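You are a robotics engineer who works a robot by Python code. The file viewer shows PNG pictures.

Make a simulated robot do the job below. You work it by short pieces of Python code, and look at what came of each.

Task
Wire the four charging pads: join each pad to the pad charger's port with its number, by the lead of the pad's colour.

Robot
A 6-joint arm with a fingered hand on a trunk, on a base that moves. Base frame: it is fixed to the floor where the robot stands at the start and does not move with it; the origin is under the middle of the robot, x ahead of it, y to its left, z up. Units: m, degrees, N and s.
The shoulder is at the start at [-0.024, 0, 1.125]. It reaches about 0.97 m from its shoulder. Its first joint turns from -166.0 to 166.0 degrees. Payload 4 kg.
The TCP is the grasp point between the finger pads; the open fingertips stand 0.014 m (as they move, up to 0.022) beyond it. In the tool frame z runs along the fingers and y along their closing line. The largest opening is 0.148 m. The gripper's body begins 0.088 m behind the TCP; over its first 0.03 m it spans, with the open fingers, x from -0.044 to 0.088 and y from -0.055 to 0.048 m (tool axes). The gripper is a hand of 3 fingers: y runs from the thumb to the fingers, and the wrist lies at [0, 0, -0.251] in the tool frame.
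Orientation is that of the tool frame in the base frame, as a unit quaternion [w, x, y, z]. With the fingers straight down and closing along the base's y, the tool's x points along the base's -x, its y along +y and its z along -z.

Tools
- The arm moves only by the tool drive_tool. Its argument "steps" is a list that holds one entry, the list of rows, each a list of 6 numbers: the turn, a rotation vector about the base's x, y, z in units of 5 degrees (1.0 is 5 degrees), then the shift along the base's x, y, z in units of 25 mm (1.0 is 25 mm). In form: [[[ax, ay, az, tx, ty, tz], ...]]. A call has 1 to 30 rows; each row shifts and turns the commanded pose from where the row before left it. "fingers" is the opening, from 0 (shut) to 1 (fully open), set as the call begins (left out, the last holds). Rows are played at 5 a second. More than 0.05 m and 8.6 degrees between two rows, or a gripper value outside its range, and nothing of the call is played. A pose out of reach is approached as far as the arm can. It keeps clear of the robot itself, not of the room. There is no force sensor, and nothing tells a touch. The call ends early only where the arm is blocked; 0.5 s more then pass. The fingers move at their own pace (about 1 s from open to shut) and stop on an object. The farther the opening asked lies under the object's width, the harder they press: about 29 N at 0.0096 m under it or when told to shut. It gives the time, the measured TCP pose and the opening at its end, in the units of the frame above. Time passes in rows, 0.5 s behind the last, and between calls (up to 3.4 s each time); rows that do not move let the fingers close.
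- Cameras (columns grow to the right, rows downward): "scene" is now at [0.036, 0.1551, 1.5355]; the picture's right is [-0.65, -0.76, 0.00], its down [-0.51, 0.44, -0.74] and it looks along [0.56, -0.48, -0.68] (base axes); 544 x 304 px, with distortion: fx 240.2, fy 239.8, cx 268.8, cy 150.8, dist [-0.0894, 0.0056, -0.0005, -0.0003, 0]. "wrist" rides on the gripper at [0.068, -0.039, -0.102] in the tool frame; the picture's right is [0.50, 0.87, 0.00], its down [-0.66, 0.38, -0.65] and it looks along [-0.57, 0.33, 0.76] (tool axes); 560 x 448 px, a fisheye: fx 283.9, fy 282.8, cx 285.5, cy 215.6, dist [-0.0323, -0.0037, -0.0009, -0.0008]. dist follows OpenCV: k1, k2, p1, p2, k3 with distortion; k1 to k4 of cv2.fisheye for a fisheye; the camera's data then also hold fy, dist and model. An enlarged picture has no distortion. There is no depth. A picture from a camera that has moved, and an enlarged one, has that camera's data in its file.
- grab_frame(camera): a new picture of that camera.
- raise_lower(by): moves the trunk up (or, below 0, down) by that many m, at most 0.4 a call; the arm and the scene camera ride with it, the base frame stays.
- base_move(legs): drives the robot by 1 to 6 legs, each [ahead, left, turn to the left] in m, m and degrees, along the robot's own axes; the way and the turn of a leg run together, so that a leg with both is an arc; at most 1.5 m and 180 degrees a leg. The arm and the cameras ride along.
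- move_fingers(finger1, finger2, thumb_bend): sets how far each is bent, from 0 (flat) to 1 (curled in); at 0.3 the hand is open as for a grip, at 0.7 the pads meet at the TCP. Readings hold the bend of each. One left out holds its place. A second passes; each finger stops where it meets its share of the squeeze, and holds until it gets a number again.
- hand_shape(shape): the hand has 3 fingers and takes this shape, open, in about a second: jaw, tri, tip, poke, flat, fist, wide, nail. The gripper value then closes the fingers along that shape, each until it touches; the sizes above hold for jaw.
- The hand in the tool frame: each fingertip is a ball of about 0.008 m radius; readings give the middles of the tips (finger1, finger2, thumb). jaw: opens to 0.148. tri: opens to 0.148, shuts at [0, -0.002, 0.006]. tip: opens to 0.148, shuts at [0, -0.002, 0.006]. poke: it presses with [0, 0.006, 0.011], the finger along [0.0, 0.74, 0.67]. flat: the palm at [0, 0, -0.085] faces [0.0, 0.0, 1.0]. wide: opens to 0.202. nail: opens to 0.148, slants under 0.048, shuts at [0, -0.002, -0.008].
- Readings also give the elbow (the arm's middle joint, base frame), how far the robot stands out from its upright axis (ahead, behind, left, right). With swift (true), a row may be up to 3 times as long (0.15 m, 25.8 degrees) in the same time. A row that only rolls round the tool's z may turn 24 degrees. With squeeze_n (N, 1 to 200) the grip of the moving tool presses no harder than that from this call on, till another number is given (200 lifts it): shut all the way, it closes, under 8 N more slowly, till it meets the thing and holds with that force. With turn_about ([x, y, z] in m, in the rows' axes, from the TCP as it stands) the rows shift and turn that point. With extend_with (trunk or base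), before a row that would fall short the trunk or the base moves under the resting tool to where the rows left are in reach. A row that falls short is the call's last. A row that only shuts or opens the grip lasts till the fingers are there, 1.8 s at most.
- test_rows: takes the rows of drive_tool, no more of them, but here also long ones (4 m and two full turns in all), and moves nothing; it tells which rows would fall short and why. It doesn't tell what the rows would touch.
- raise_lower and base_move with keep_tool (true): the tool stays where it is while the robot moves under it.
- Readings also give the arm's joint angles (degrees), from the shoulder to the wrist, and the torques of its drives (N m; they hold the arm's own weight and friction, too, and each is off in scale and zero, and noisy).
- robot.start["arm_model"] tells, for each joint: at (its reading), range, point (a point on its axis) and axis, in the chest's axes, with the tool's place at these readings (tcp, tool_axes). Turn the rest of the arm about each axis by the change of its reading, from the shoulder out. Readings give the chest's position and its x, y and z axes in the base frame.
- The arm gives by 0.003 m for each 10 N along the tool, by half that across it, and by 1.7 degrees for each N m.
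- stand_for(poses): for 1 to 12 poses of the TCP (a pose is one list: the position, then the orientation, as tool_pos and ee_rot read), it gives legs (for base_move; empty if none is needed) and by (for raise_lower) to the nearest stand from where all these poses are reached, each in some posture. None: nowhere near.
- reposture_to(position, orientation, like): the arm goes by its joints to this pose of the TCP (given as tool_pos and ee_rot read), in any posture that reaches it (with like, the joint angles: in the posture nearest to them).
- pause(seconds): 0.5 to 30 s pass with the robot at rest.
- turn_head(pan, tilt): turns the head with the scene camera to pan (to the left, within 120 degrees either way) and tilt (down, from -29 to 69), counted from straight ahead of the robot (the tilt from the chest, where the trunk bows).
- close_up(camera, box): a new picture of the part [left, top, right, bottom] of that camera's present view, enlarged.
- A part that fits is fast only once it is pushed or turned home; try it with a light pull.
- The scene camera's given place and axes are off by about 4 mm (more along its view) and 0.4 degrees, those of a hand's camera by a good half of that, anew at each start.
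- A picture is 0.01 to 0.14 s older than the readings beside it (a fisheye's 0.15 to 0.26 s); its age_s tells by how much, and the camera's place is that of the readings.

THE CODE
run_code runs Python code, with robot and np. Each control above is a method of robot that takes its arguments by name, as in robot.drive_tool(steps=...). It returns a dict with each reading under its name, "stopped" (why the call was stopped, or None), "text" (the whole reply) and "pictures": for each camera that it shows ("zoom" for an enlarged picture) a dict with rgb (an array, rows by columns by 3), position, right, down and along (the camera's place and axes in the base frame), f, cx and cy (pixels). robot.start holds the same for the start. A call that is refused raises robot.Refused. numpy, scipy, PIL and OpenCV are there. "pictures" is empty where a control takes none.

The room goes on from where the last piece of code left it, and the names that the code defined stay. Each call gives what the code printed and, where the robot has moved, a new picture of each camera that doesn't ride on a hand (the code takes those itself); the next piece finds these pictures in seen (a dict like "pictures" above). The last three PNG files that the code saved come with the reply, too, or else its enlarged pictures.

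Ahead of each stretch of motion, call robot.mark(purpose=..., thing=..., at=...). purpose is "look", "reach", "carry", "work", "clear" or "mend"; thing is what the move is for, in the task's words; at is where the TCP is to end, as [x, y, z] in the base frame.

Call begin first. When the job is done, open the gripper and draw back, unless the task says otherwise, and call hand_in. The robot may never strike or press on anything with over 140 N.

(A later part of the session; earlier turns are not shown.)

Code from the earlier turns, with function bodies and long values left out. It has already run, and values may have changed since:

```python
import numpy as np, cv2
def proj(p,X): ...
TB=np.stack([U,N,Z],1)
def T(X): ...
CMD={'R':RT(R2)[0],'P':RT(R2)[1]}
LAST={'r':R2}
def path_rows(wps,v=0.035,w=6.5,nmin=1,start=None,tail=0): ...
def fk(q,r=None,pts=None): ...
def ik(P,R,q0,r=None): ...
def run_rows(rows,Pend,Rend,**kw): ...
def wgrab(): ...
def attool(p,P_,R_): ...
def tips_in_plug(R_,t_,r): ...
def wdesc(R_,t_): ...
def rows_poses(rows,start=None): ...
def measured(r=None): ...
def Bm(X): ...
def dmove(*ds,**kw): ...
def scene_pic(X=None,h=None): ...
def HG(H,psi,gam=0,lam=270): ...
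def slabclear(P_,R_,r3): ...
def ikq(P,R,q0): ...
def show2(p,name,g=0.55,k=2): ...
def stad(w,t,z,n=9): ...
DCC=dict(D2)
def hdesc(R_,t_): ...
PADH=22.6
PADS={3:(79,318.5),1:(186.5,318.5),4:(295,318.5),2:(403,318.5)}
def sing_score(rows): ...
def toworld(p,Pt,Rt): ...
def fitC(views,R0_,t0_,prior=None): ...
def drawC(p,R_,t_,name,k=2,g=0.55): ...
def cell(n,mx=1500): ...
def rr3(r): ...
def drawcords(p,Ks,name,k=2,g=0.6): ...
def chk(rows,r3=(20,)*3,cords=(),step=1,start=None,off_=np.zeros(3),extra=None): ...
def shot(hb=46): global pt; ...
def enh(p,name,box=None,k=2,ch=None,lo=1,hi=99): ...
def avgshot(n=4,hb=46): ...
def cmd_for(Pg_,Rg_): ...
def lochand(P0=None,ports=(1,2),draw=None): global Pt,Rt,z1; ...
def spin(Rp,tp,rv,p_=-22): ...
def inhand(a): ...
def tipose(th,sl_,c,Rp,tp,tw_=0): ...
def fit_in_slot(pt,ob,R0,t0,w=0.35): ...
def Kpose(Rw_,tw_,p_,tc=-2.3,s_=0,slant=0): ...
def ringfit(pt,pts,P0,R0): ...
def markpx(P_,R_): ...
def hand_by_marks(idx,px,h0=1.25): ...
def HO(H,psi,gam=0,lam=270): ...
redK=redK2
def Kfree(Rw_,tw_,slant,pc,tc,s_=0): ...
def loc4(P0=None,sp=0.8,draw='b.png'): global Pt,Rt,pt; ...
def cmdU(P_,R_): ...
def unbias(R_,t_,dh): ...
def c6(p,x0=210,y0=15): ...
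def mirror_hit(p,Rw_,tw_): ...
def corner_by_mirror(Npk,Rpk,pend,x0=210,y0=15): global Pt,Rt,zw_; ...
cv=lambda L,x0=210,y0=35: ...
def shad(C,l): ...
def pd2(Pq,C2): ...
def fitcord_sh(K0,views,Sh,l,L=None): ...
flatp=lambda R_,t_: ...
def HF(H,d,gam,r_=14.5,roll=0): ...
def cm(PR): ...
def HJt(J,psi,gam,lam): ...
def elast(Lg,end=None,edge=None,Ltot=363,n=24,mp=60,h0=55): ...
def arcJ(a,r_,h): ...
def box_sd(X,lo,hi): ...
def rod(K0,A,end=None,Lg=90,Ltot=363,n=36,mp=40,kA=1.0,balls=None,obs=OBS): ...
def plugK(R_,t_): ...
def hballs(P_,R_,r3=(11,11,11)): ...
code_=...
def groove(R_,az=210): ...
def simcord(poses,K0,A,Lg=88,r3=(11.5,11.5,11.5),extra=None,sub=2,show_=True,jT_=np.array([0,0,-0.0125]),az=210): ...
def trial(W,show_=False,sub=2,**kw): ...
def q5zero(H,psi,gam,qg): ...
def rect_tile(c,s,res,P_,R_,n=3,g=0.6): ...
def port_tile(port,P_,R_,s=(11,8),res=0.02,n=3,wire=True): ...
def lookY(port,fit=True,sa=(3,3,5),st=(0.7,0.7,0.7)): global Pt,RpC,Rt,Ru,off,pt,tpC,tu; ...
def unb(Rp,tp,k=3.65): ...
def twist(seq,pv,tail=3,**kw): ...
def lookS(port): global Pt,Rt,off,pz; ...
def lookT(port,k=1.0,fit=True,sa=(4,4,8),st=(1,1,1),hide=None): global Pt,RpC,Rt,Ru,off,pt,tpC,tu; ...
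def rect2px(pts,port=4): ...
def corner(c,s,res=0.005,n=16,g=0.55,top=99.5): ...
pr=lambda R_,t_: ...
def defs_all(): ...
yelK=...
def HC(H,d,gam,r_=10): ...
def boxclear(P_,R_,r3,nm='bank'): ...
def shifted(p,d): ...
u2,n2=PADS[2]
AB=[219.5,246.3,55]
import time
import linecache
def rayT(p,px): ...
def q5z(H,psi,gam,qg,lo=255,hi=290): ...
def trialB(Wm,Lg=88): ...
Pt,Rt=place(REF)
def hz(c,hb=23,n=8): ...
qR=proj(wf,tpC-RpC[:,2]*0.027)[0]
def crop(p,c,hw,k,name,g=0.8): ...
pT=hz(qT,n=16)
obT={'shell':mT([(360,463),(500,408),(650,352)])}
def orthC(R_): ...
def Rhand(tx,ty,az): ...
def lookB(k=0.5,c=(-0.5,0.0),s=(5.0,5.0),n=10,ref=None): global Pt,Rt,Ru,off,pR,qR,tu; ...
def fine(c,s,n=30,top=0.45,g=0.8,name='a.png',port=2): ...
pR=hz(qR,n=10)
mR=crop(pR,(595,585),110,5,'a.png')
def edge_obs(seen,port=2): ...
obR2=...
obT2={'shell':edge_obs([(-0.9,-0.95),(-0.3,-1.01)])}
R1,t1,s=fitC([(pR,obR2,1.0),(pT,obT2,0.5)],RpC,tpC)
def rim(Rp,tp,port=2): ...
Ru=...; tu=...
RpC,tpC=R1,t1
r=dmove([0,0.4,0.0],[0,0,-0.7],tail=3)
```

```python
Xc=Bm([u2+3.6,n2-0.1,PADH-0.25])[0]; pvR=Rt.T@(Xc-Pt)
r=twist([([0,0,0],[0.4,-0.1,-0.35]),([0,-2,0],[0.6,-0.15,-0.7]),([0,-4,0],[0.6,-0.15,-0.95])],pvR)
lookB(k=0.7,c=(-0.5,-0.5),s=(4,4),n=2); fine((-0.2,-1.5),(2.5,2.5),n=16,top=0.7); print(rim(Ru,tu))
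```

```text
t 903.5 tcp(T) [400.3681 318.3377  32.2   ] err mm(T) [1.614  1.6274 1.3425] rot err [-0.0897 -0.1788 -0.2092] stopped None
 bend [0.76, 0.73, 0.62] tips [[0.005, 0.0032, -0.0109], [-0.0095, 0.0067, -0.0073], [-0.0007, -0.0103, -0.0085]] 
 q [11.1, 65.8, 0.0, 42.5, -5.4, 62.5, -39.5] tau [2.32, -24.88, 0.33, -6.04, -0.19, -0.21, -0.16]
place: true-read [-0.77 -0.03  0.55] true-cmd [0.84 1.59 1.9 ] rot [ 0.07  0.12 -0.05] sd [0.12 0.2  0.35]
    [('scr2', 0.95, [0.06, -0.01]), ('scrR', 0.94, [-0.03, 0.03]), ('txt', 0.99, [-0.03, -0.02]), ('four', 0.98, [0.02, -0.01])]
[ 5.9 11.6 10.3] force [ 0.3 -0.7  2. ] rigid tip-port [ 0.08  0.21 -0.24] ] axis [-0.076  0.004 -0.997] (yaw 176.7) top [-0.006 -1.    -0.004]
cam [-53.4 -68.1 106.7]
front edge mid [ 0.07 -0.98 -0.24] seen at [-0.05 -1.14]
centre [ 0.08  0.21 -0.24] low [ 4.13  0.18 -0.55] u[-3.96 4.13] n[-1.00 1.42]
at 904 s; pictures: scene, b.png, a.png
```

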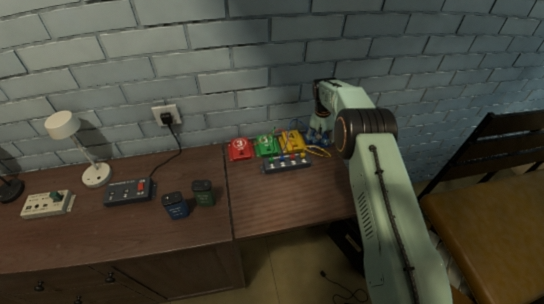

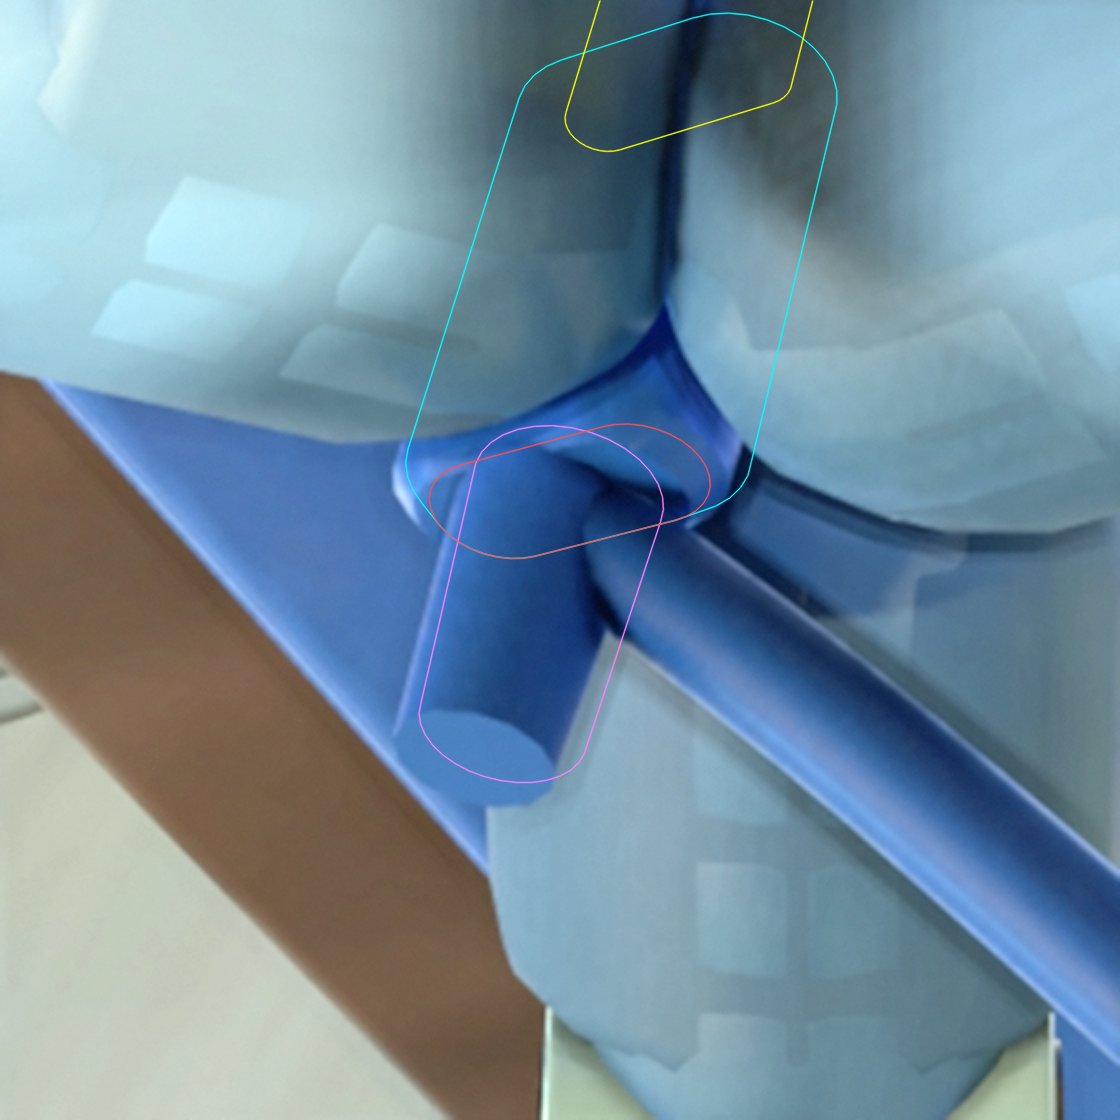

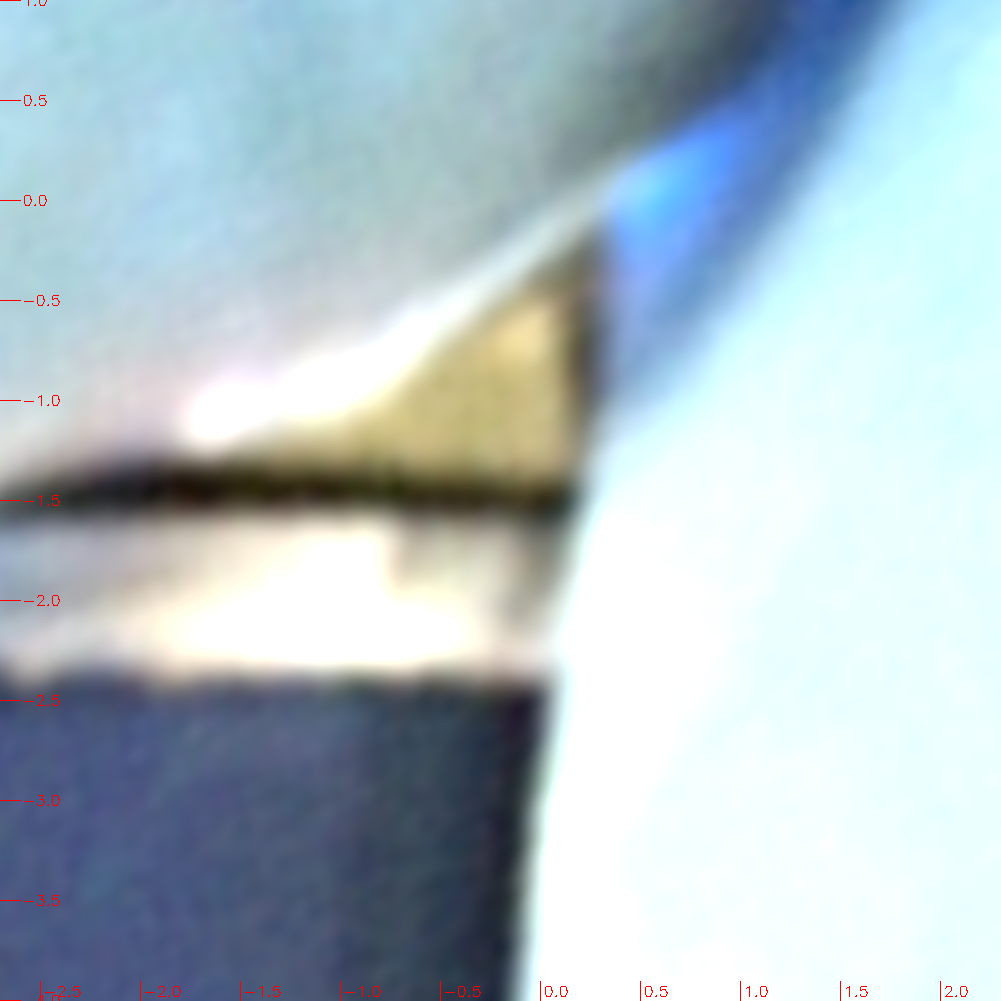

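```python
print(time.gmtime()[3:5], r['width'])
pR=hz(qR,n=10); mR=crop(pR,(575,595),110,5,'a.png')
zs=scene_pic(Bm([400,318,30])[0],8); acc=[scene_pic(Bm([400,318,30])[0],8)['rgb'].astype(float) for i in range(6)]; zs['rgb']=np.mean(acc,0).astype(np.uint8); show2(zs,'b.png',0.6,2)
zs2=scene_pic(Bm([320,290,80])[0],40); show2(zs2,'c.png',0.6,2)
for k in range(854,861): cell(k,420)
```

```text
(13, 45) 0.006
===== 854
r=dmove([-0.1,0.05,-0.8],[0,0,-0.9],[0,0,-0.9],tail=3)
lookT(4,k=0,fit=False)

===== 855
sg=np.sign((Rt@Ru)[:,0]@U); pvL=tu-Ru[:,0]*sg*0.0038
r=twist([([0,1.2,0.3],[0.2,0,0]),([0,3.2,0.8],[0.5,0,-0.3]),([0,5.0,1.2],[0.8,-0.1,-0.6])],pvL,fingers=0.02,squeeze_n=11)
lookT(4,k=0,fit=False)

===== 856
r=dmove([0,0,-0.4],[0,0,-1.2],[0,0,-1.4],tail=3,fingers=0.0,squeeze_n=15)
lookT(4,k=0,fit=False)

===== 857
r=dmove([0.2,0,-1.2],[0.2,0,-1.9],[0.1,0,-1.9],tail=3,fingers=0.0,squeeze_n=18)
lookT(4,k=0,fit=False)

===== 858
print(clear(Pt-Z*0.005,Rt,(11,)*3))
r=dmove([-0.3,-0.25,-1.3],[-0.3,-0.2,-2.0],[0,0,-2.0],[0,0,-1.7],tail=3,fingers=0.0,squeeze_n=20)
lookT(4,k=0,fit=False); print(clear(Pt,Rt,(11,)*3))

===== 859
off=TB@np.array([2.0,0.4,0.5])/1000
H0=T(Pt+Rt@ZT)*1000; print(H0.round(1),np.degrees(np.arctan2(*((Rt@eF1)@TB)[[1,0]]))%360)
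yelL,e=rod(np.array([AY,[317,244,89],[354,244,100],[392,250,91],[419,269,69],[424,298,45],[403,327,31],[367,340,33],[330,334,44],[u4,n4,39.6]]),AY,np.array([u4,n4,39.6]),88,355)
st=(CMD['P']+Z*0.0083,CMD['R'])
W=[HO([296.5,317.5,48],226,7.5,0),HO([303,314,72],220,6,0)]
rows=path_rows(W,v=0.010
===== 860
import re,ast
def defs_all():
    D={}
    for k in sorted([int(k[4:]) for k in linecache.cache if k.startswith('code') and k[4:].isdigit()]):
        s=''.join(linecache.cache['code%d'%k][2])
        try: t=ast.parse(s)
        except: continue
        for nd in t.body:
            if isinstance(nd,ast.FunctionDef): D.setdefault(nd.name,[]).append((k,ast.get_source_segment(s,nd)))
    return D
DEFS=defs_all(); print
at 904 s; pictures: a.png, b.png, c.png
```

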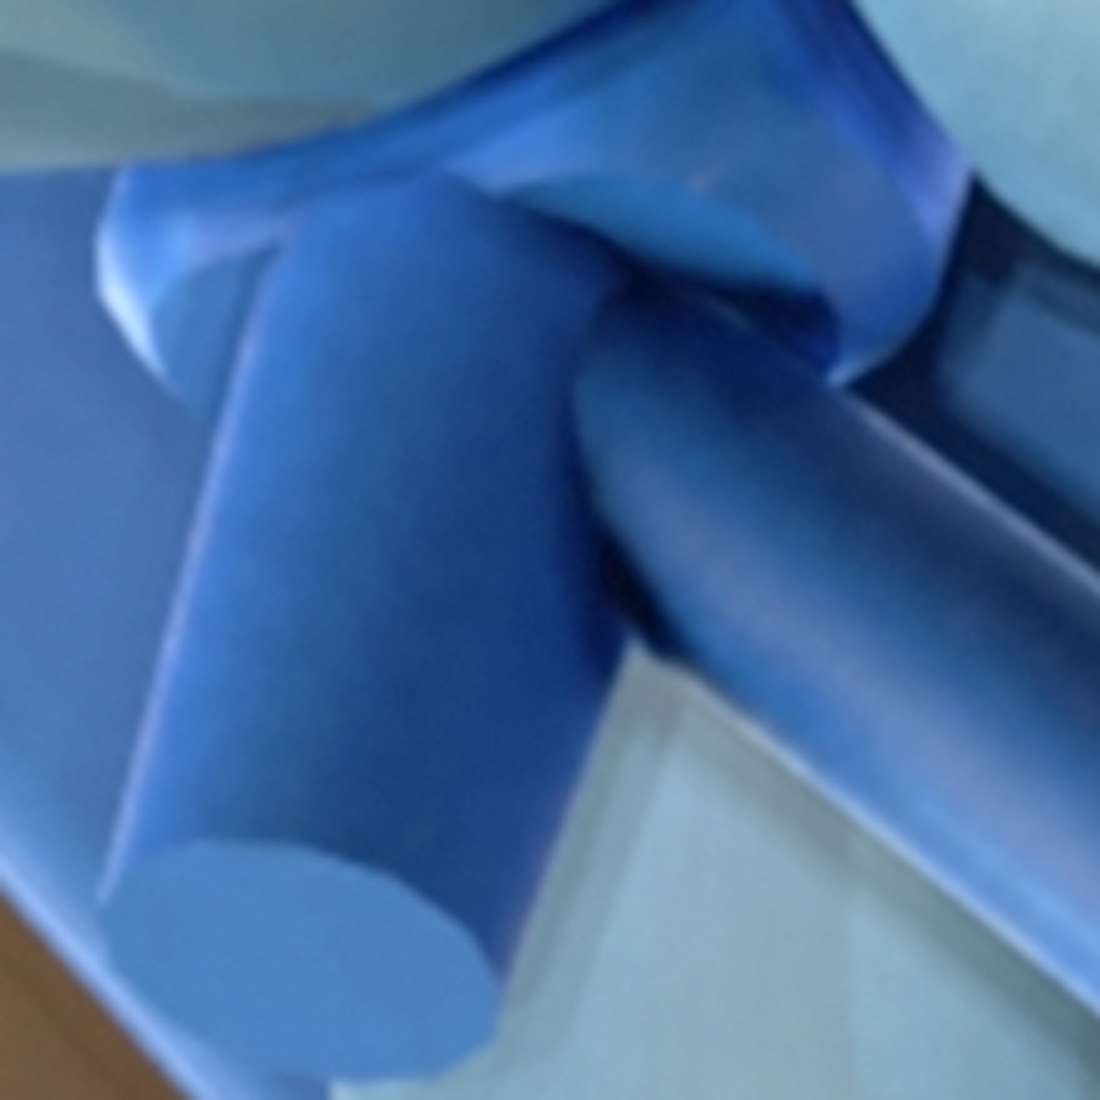

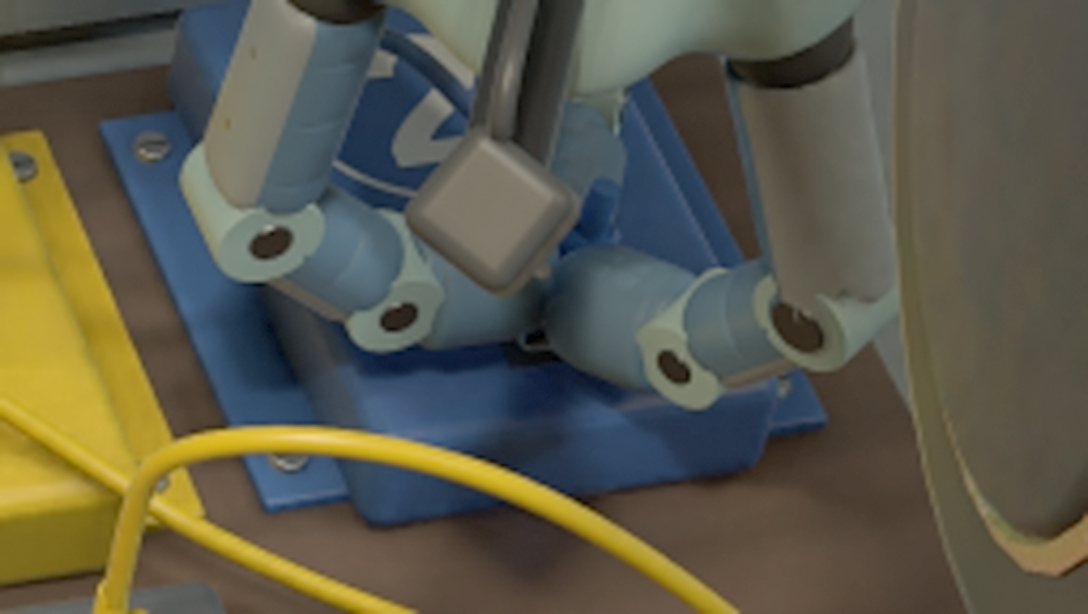

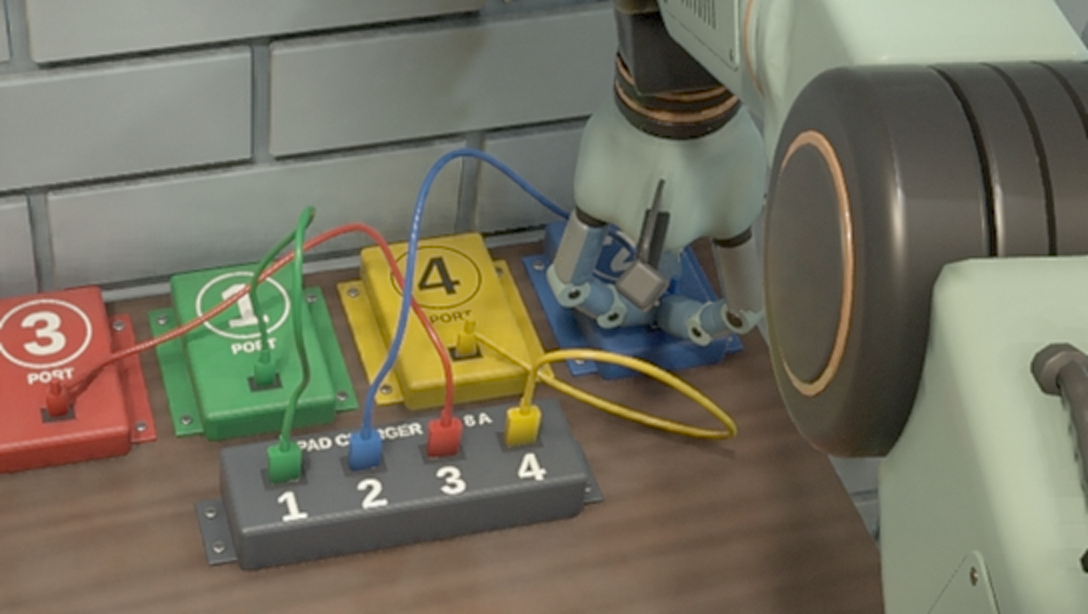

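```python
obR3={'end':mR([(97,922),(116,882),(155,856),(218,838),(305,845),(395,878),(468,932),(500,997),(490,1050),(432,1082),(345,1085),(255,1066),(170,1028),(112,975)]),
 'rel':mR([(215,450),(165,660),(112,865),(628,662),(570,810),(510,965)]),
 'rear':mR([(153,335),(168,298),(205,268),(268,247),(520,187),(600,174),(680,187),(762,228),(815,282),(838,335),(178,395)]),
 'body':mR([(118,180),(95,245),(100,298),(155,385),(968,195),(938,290),(898,348),(845,385)])}
obT3={'shell':edge_obs([(-1.2,-1.28),(0.0,-1.39)])}
R1,t1,s=fitC([(pR,obR3,1.0),(pT,obT3,0.5)],RpC,tpC); print(hdesc(R1,t1),s.sd.round(2),round(s.cost,1)); print(s.fun.round(1))
for k in (0,0.5,1.0):
    Ru,tu=unb(R1,t1,k); print(k,rim(Ru,tu),tips_in_plug(Ru,tu,r).round(1).tolist())
print(wdesc(Rt@Ru,Pt+Rt@tu)); drawC(pR,R1,t1,'b.png',g=0.8)
fine((-1.5,-1.5),(4,2.5),n=20,top=1.0,g=1.0)
```

```text
tool tip [-1.89 -0.69 10.69] axis tilt x 13.46 y 5.35 normal az -60.7 [0.24 0.11 0.32 0.3  0.32 0.89] 24.3
[-1.1 -2.3 -2.3 -1.  -0.6 -0.6 -0.7 -0.7  0.9  0.8 -0.2 -0.4  0.2  0.2
 -0.7 -1.7 -1.8 -0.7 -1.6 -2.3 -0.2  1.1  2.6  3.5  3.3  3.   2.   0.6
 -0.2  0.4 -2.2 -0.5  0.4  1.   0.5  0.1 -0.6 -1.   0.5 -0.7 -0.1]
0 centre [-0.43 -0.06 -0.23] low [ 3.56  0.25 -0.79] u[-4.45 3.59] n[-1.31 1.19] [[-13.0, 0.7, -18.9], [-1.6, -9.6, -18.5], [-1.2, 9.6, -19.2]]
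0.5 centre [-0.63 -0.31  0.15] low [ 3.36 -0.   -0.41] u[-4.65 3.39] n[-1.56 0.93] [[-12.8, 0.4, -18.6], [-1.4, -9.8, -18.2], [-0.9, 9.3, -18.8]]
1.0 centre [-0.83 -0.57  0.53] low [ 3.16 -0.26 -0.03] u[-4.85 3.19] n[-1.82 0.68] [[-12.5, 0.2, -18.2], [-1.1, -10.1, -17.8], [-0.6, 9.1, -18.5]]
tip [402.37 318.28  23.13] axis [-0.136 -0.029 -0.99 ] (yaw -168.1) top [ 0.023 -0.999  0.026]
at 904 s; pictures: b.png, a.png
```

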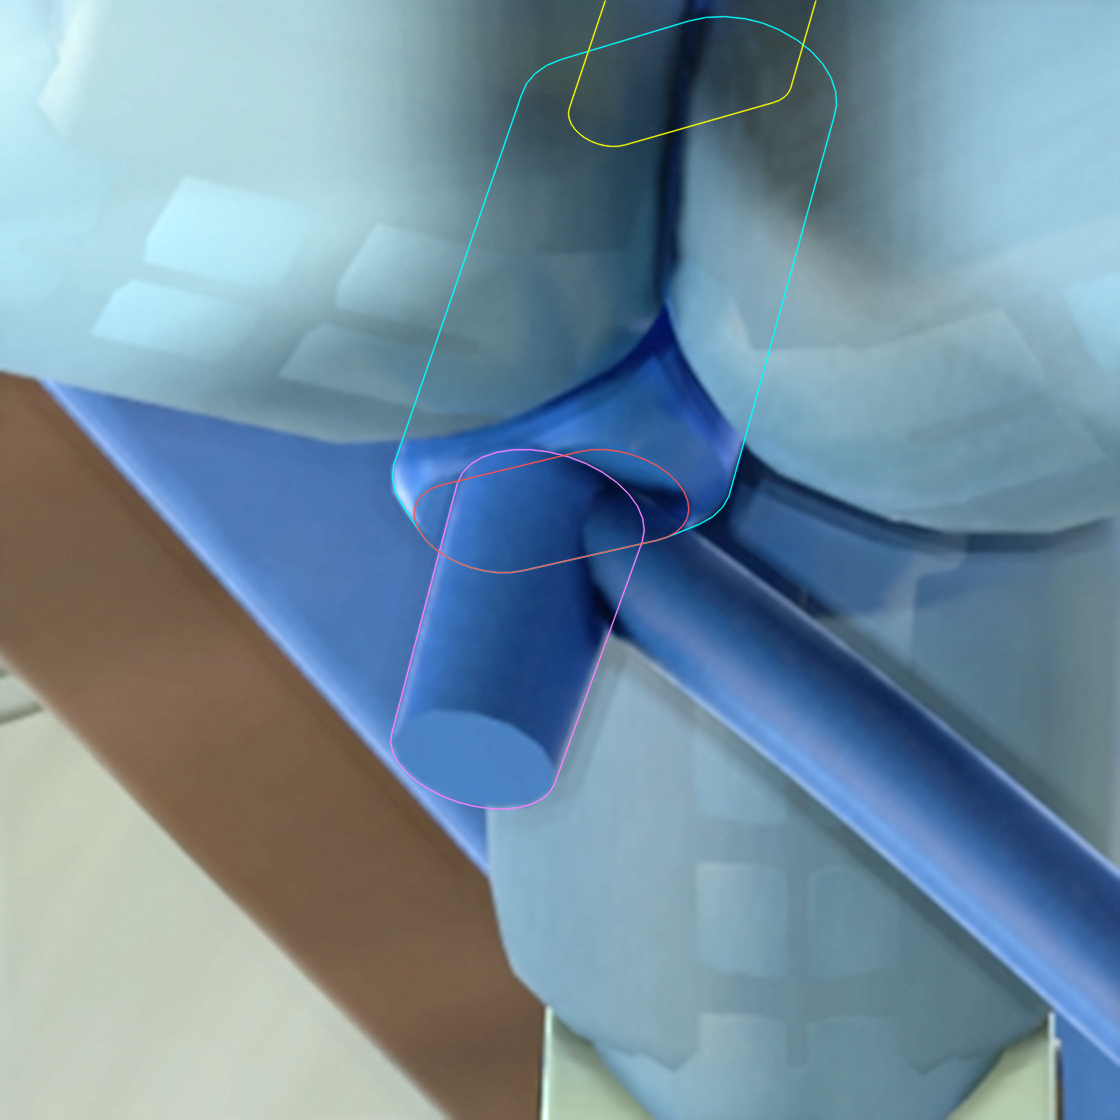

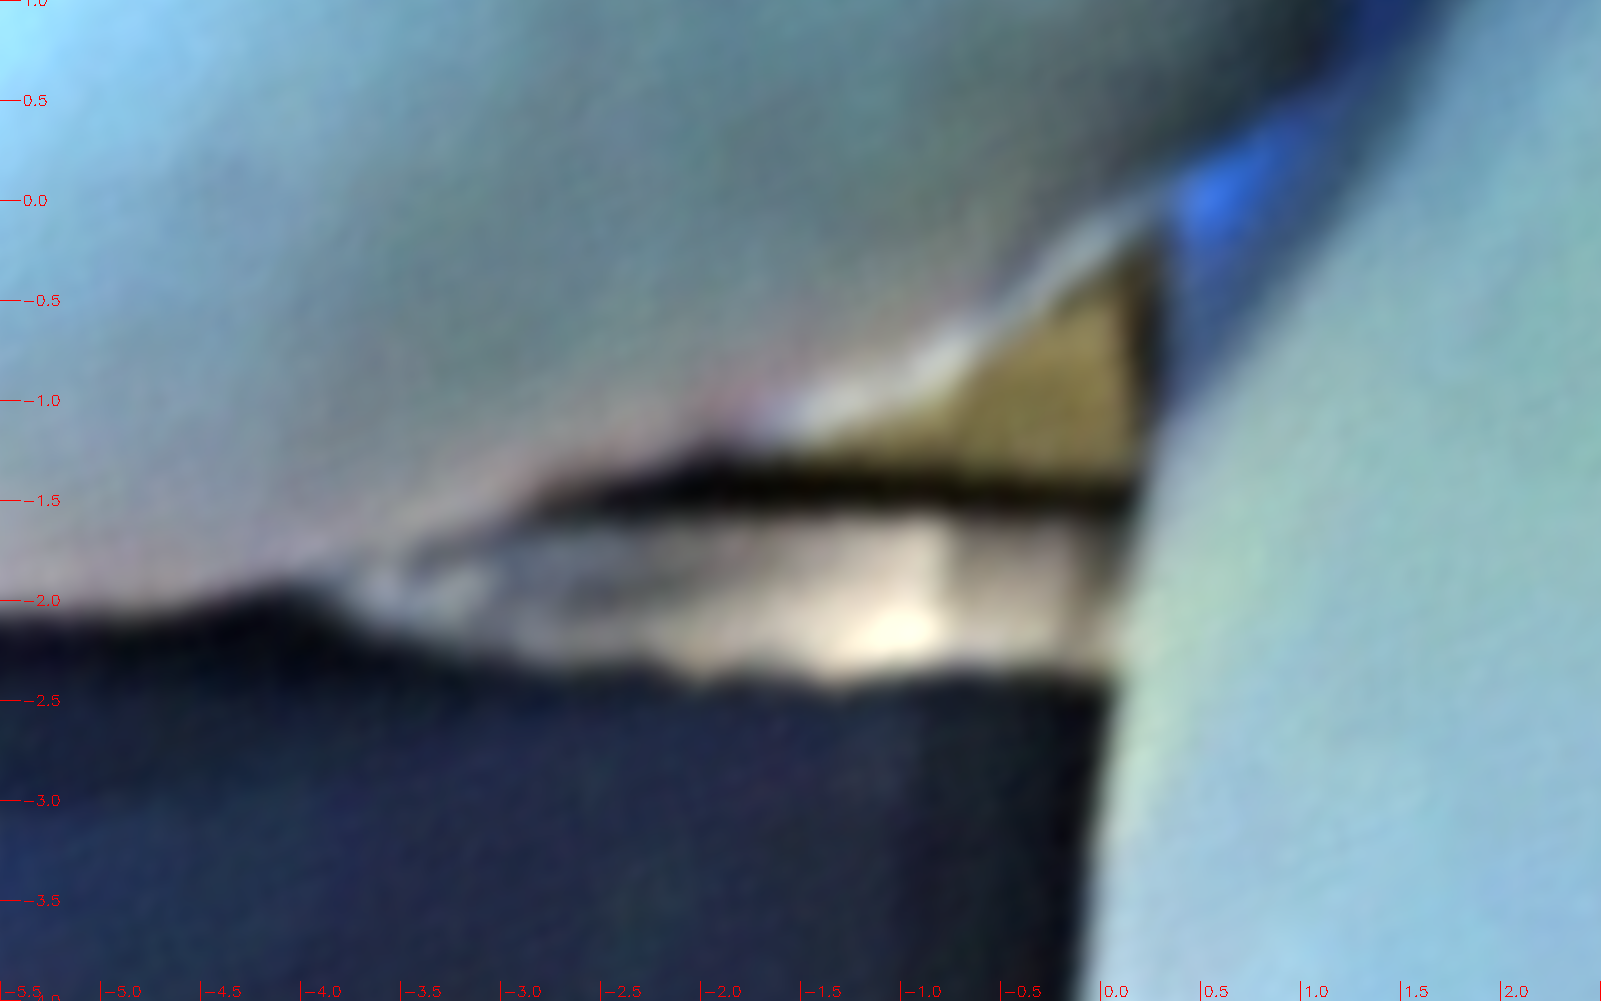

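```python
RpC,tpC=R1,t1; Ru,tu=unb(RpC,tpC,0.25); jT=tu-Ru[:,2]*0.0245; Jn=T(Pt+Rt@jT)*1000; print(Jn)
wW=attool(wgrab(),Pt,Rt); show2(wW,'a.png',0.7,2)
sp=[(370,410),(385,370),(402,330),(411,280),(416,225),(430,178),(448,158),(470,152),(495,165),(525,187),(565,215),(615,232),(630,243)]
for Lg in (88,105,125):
    X,e=rod(np.array([AB,[225,250,110],[255,265,165],[300,300,170],[345,335,130],[380,338,80],Jn]),AB,Jn,Lg,355)
    d=X[-1]-Jn; print(Lg,round(e,1),X[::6].round(0).astype(int).tolist(),'F/w',(400*d).round(0))
    if Lg==105: Xk=X
drawcords(zs2,[Xk[::3]],'c.png',g=0.7)
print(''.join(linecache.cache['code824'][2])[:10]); print(code_[:1900])
```

```text
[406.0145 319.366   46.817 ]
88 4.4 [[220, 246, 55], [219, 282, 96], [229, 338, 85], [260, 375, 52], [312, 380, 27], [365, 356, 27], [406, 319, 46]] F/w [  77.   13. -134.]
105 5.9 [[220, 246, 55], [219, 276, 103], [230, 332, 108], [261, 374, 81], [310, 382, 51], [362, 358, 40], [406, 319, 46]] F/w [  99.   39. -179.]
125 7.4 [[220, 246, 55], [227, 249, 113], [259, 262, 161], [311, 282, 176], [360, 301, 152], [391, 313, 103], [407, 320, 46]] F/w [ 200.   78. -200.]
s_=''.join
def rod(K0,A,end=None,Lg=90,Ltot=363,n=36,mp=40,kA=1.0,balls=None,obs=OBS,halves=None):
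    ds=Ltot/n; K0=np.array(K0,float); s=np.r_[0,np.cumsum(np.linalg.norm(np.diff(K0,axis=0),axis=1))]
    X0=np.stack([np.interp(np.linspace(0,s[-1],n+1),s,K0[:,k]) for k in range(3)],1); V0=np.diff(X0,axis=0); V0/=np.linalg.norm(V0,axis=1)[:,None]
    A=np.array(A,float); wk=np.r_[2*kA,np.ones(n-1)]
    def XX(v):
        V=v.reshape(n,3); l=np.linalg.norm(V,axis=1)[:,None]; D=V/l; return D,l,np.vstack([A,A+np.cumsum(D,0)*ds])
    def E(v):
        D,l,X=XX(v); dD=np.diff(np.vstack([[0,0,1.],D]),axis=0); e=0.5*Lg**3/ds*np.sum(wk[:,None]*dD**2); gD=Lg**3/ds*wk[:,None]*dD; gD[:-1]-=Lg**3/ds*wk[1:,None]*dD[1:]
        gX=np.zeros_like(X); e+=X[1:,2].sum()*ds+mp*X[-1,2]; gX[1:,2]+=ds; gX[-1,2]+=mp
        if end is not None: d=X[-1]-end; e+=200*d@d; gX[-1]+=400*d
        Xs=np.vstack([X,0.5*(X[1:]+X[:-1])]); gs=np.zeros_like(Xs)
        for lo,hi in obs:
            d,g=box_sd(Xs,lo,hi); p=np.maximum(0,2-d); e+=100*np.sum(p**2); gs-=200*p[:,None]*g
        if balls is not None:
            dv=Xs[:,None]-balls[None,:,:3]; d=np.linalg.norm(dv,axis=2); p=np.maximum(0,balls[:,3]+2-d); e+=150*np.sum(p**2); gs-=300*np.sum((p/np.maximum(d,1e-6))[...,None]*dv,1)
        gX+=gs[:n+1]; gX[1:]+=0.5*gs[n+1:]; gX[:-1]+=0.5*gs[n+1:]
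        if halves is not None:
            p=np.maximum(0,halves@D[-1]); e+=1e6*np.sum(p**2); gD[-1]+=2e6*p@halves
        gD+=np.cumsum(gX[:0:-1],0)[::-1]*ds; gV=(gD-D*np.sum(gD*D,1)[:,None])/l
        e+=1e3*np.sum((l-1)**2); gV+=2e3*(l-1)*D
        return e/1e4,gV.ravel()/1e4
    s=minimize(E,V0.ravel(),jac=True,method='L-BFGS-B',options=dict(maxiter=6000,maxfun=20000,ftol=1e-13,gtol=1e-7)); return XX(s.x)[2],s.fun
at 904 s; pictures: a.png, c.png
```

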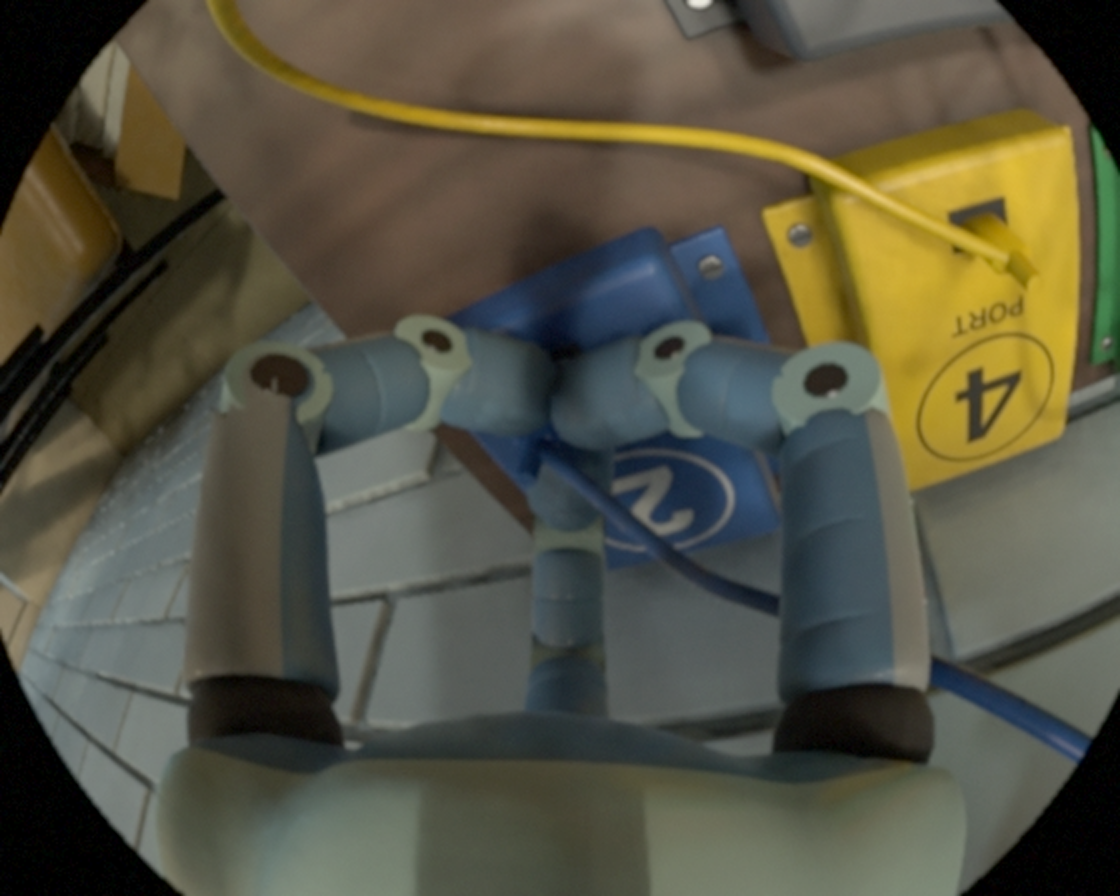

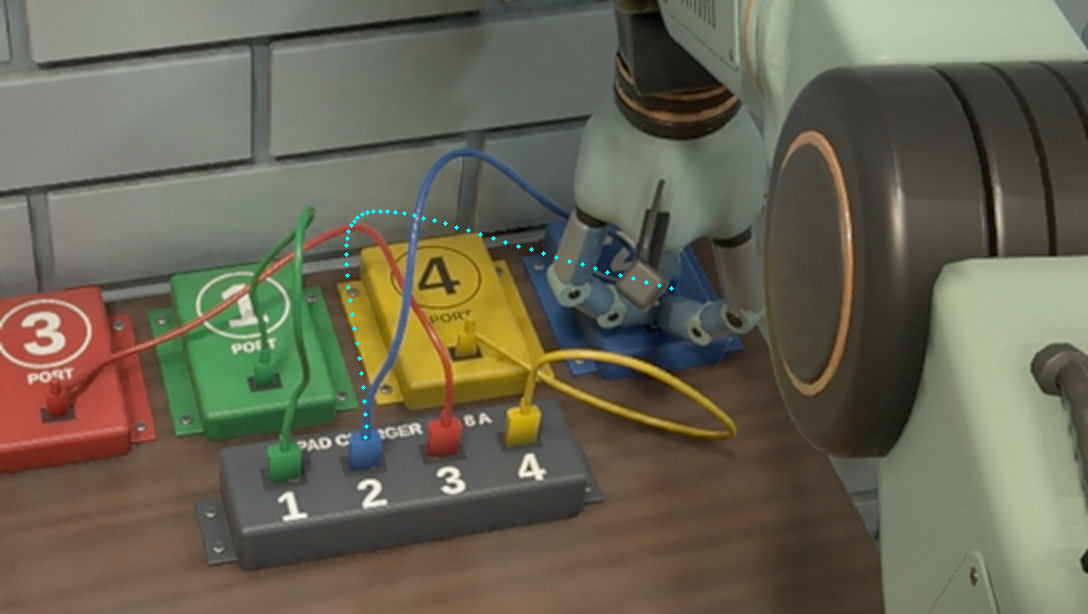

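```python
print(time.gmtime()[3:5])
off=TB@np.array([1.0,1.4,0.6])/1000
qn=np.array(LAST['r']['joint angles'])
g0=(CMD['P']+TB@np.array([0.8,0.1,7.0])/1000,CMD['R'])
Wr=[g0,HO([404,316,100],180,5,180),HO([410,280,185],180,1,180),HO([385,150,200],176,0)]
rows=path_rows(Wr,v=0.026,w=6,tail=2); chk(rows,(11,)*3,[yelK,redK],off_=off)
for psi,H_,gam,lam in ((129,[217.5,-38.6,-34.5],16,274),(124,[217,-38,-26],15,278),(122,[217,-37,-20],13,280),(124,[216,-35,-14],9,280),(122,[216,-34,-8],6,280)):
    P_,R_=HG(H_,psi,gam,lam); n_=(R_@Ru)[:,1]@TB
    print(psi,gam,lam,slabclear(P_,R_,(10.5,)*3),slabclear(P_,R_,(17.8,)*3),ik(P_-off,R_,np.array([-3,41,0,144,0,-29,21.]))[0][3:],round(np.degrees(np.arctan2(n_[1],n_[0]))%360),((R_@Ru)[:,2]@TB).round(2),(T(P_+R_@jT)*1000).round(1))
```

```text
(13, 52)
[400. 318.  49.] {'table': 39.4} [(21.5, 62), (78.9, 62)] [ 11.  65.   0.  44.  -5.  63. -40.] 
[402. 317.  71.] {'table': 61.2} [(41.1, 62), (86.0, 12)] [ 12.  63.   0.  44.  -4.  65. -40.] 
[404. 315.  95.] {'table': 85.7} [(64.7, 62), (92.4, 12)] [ 12.  61.   0.  44.  -4.  67. -41.] 
[405. 308. 119.] {'table': 109.3} [(79.0, 43), (102.8, 12)] [ 13.  58.   0.  46.  -2.  68. -42.] 
[407. 299. 142.] {'table': 132.3} [(80.7, 5), (115.5, 12)] [ 14.  54.   0.  49.  -1.  68. -43.] 
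[409. 289. 164.] {'table': 155.3} [(88.1, 5), (130.8, 12)] [ 14.  51.   0.  52.  -0.  69. -44.] 
[408. 275. 181.] {'table': 172.4} [(93.3, 5), (139.4, 5)] [ 15.  47.   0.  57.   1.  69. -45.] 
[405. 254. 188.] {'table': 179.2} [(90.1, 5), (141.0, 5)] [ 15.  43.   0.  64.   1.  66. -45.] 
[400. 229. 191.] {'table': 182.0} [(87.3, 5), (142.2, 5)] [ 16.  38.   0.  72.   2.  62. -45.] 
[396. 205. 194.] {'table': 184.9} [(90.4, 5), (146.9, 5)] [ 16.  34.   0.  79.   2.  59. -45.] 
[391. 181. 196.] {'table': 187.7} [(98.8, 5), (154.6, 5)] [ 16.  31.   0.  86.   2.  56. -44.] 
[387. 160. 199.] {'table': 190.2} [(109.7, 5), (163.8, 5)] [ 16.  28.   0.  91.   3.  54. -44.] 
[385. 150. 200.] {'table': 191.3} [(115.6, 5), (168.7, 5)] [ 17.  26.   0.  93.   3.  54. -44.] 
rows 15 bad 0
129 16 274 (5.3, 12) (0.5, 9) [144.9  -0.  -29.9  23.6] 219 [-0.2   0.43 -0.88] [223.5 -45.3 -31.1]
124 15 278 (4.2, 8) (-1.6, 5) [144.8  -2.9 -26.6  30.7] 214 [-0.2   0.43 -0.88] [222.5 -45.1 -22.7]
122 13 280 (2.1, 5) (-3.9, 5) [143.8  -4.4 -21.9  33.9] 213 [-0.2   0.4  -0.89] [222.3 -44.2 -16.5]
124 9 280 (-0.2, 5) (-5.8, 5) [141.4  -3.7 -13.5  32. ] 215 [-0.19  0.33 -0.92] [221.5 -41.7  -9.9]
122 6 280 (-0.9, 5) (-5.0, 5) [139.5  -3.1  -7.3  33.7] 213 [-0.18  0.29 -0.94] [221.2 -40.7  -3.5]
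at 904 s; pictures: none, as the robot has not moved
```

```python
robot.mark(purpose='mend',thing="small plug of the blue lead: the pinch is too weak to seat it, hang it at the table's edge and take it square",at=[float(x) for x in HG([219,-39,-35],130,16,274)[0]])
r=run_rows(rows,*Wr[-1])
Pm,Rt=measured(); Pt=0.5*(Pm+CMD['P']+off)
pR=hz(qR,n=3); drawC(pR,RpC,tpC,'b.png',g=0.8); print(rr3(r))
wW=attool(wgrab(),Pt,Rt); show2(wW,'a.png',0.7,2)
zs=scene_pic(Bm([300,230,100])[0],60); show2(zs,'c.png',0.6,2)
```

```text
t 906.6 tcp(T) [385.0085 149.6773 191.4   ] err mm(T) [1.0085 1.0773 0.    ] rot err [-0.1508 -0.0594 -0.0783] stopped None
 bend [0.76, 0.73, 0.62] tips [[0.005, 0.0032, -0.0109], [-0.0095, 0.0067, -0.0073], [0.0001, -0.0101, -0.0092]] 
 q [16.5, 26.3, 0.0, 92.7, 2.5, 53.9, -43.9] tau [2.5, -18.48, 0.61, -6.72, -0.06, -0.14, -0.05]
[ 5.9 11.6 10.1]
at 907 s; pictures: scene, b.png, a.png, c.png
```

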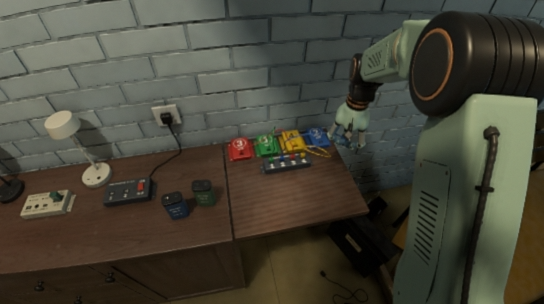

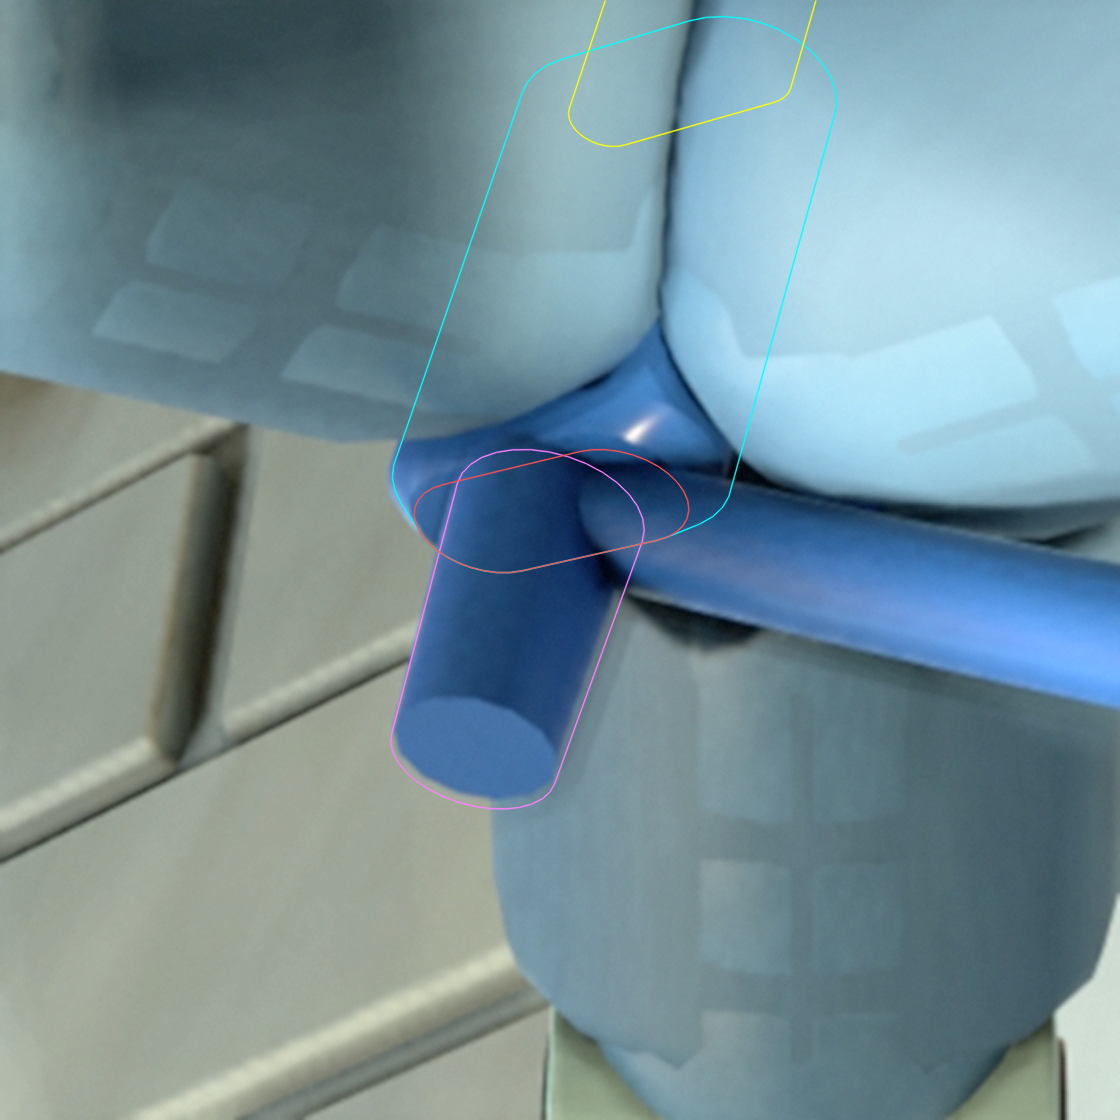

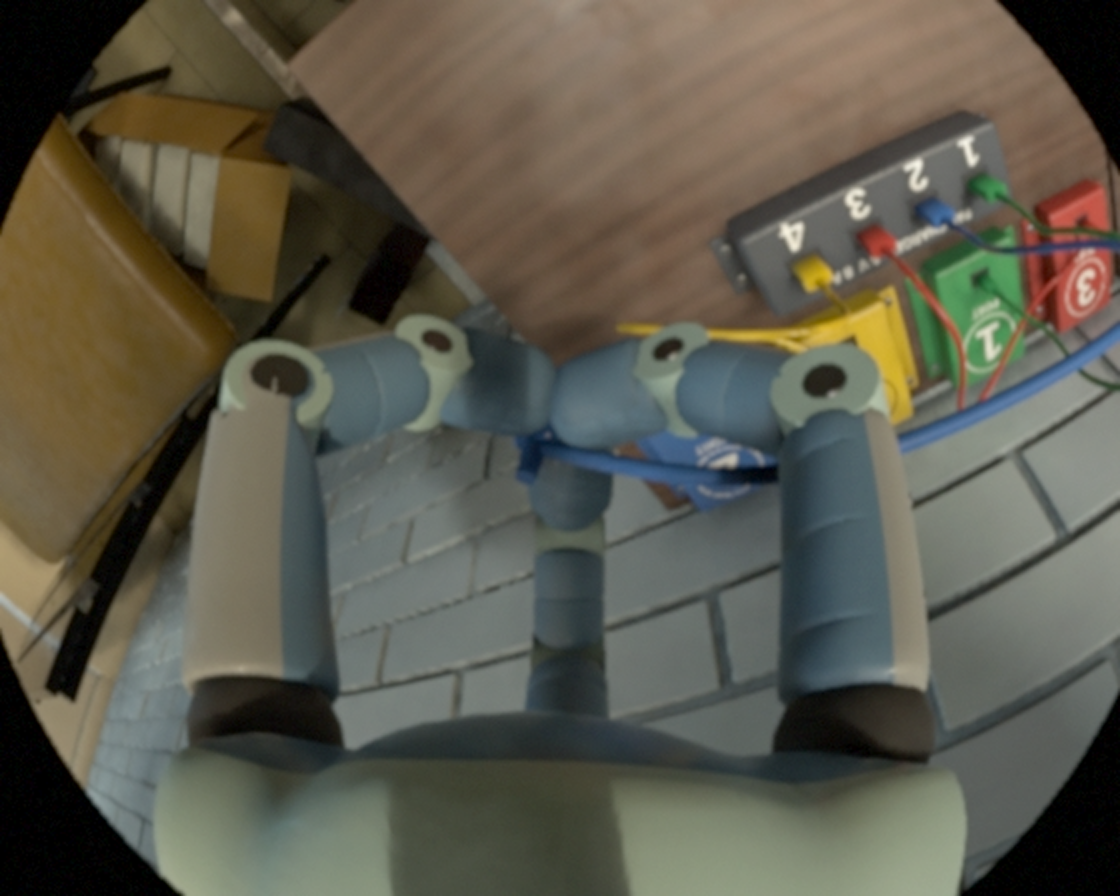

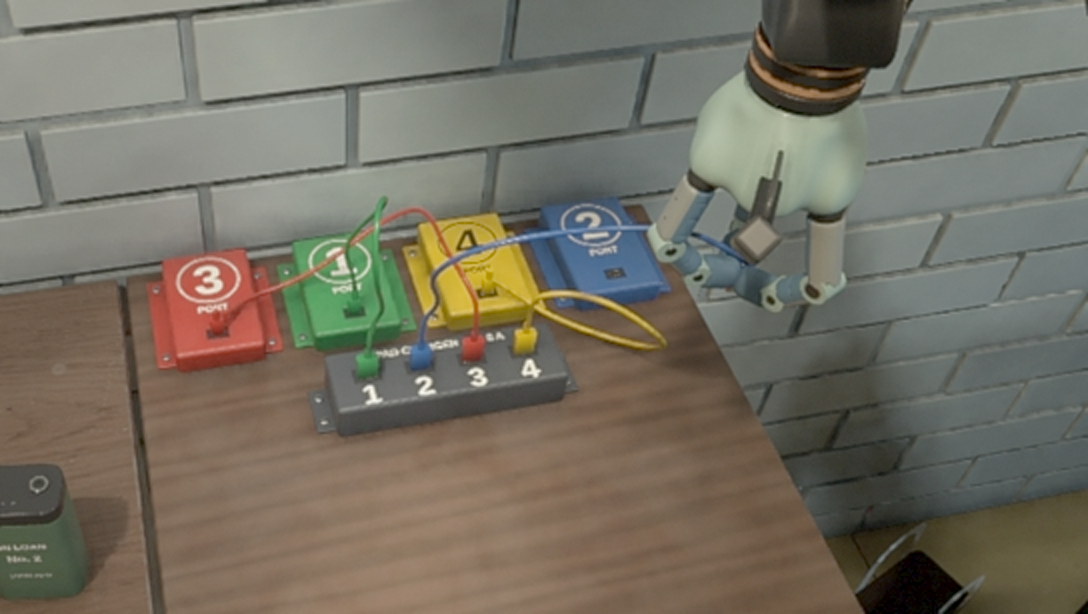

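```python
off=TB@np.array([0.6,1.6,0.3])/1000
qn=np.array(LAST['r']['joint angles']); qg=np.array([-2.6,34,0,144,0,-15.6,22.])
l1=q5z([218,-48,-5],131,11,qg); V1=HO([218,-48,-5],131,11,l1); qa=ikq(*V1,qg); print(l1,qa.round(1))
qg2=np.array([-1.4,23,0,130,0,18,10.]); l2=q5z([228,-8,75],140,1,qg2); V2=HO([228,-8,75],140,1,l2); qb=ikq(*V2,qg2); print(l2,qb.round(1))
mid2=[fk(qb+(qa-qb)*s,None)[:2] for s in (0.2,0.4,0.6,0.8)]
gA=HO([217.5,-40,-33],129,17,274); print(slabclear(gA[0]+off,gA[1],(10.5,)*3),slabclear(gA[0]+off,gA[1],(17.8,)*3),ik(*gA,qa))
Wr=[HO([305,50,150],160,0),V2]+mid2+[V1,gA]
res=[]
for v_ in np.arange(0.022,0.030,0.001):
    rows=path_rows(Wr,v=v_,w=6,tail=2); sc=sing_score(rows); res.append((sc[0]-0.1*sc[1],v_,sc))
v_=max(res)[1]; print(max(res)); rows=path_rows(Wr,v=v_,w=6,tail=2)
cl=[slabclear(P_+off,R_,(11.5,)*3)[0] for P_,R_ in rows_poses(rows)]; print(cl)
assert min(cl)>3 and max(res)[2][0]>0.8 and max(res)[2][2]<146.5
r=run_rows(rows,*gA)
Pm,Rt=measured(); Pt=0.5*(Pm+CMD['P']+off)
pR=hz(qR,n=3); drawC(pR,RpC,tpC,'b.png',g=0.8); print(rr3(r))
wW=attool(wgrab(),Pt,Rt); show2(wW,'a.png',0.7,2)
zs=scene_pic(Bm([230,130,40])[0],60); show2(zs,'c.png',0.6,2)
```

```text
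274.5 [ -2.8  34.    0.  145.5   0.1 -18.   21.5]
280.0 [ -1.2  21.2   0.  133.7  -0.   16.5  11. ]
(7.8, 9) (2.9, 5) (array([ -2.8,  41.4,   0. , 145.8,  -0.1, -31.9,  23.6]), 0.0)
(1.42, np.float64(0.026000000000000002), (1.7, 2.8, 145.9))
[187.6, 179.8, 171.0, 162.2, 153.4, 143.9, 131.6, 116.8, 101.8, 86.9, 71.2, 52.3, 32.5, 19.9, 11.8, 9.9, 7.1, 7.1, 7.1]
t 910.5 tcp(T) [218.7927 -37.9164 -40.    ] err mm(T) [2.0559 1.3503 0.9504] rot err [-0.2382  0.1692 -0.4482] stopped None
 bend [0.76, 0.73, 0.62] tips [[0.005, 0.0032, -0.0109], [-0.0095, 0.0067, -0.0073], [0.0001, -0.0101, -0.0092]] 
 q [-2.6, 41.1, 0.0, 145.4, -0.3, -30.9, 24.0] tau [1.2, -16.28, 0.17, 0.59, -0.1, -0.57, -0.13]
[ 5.9 11.6 10.1]
at 911 s; pictures: scene, b.png, a.png, c.png
```

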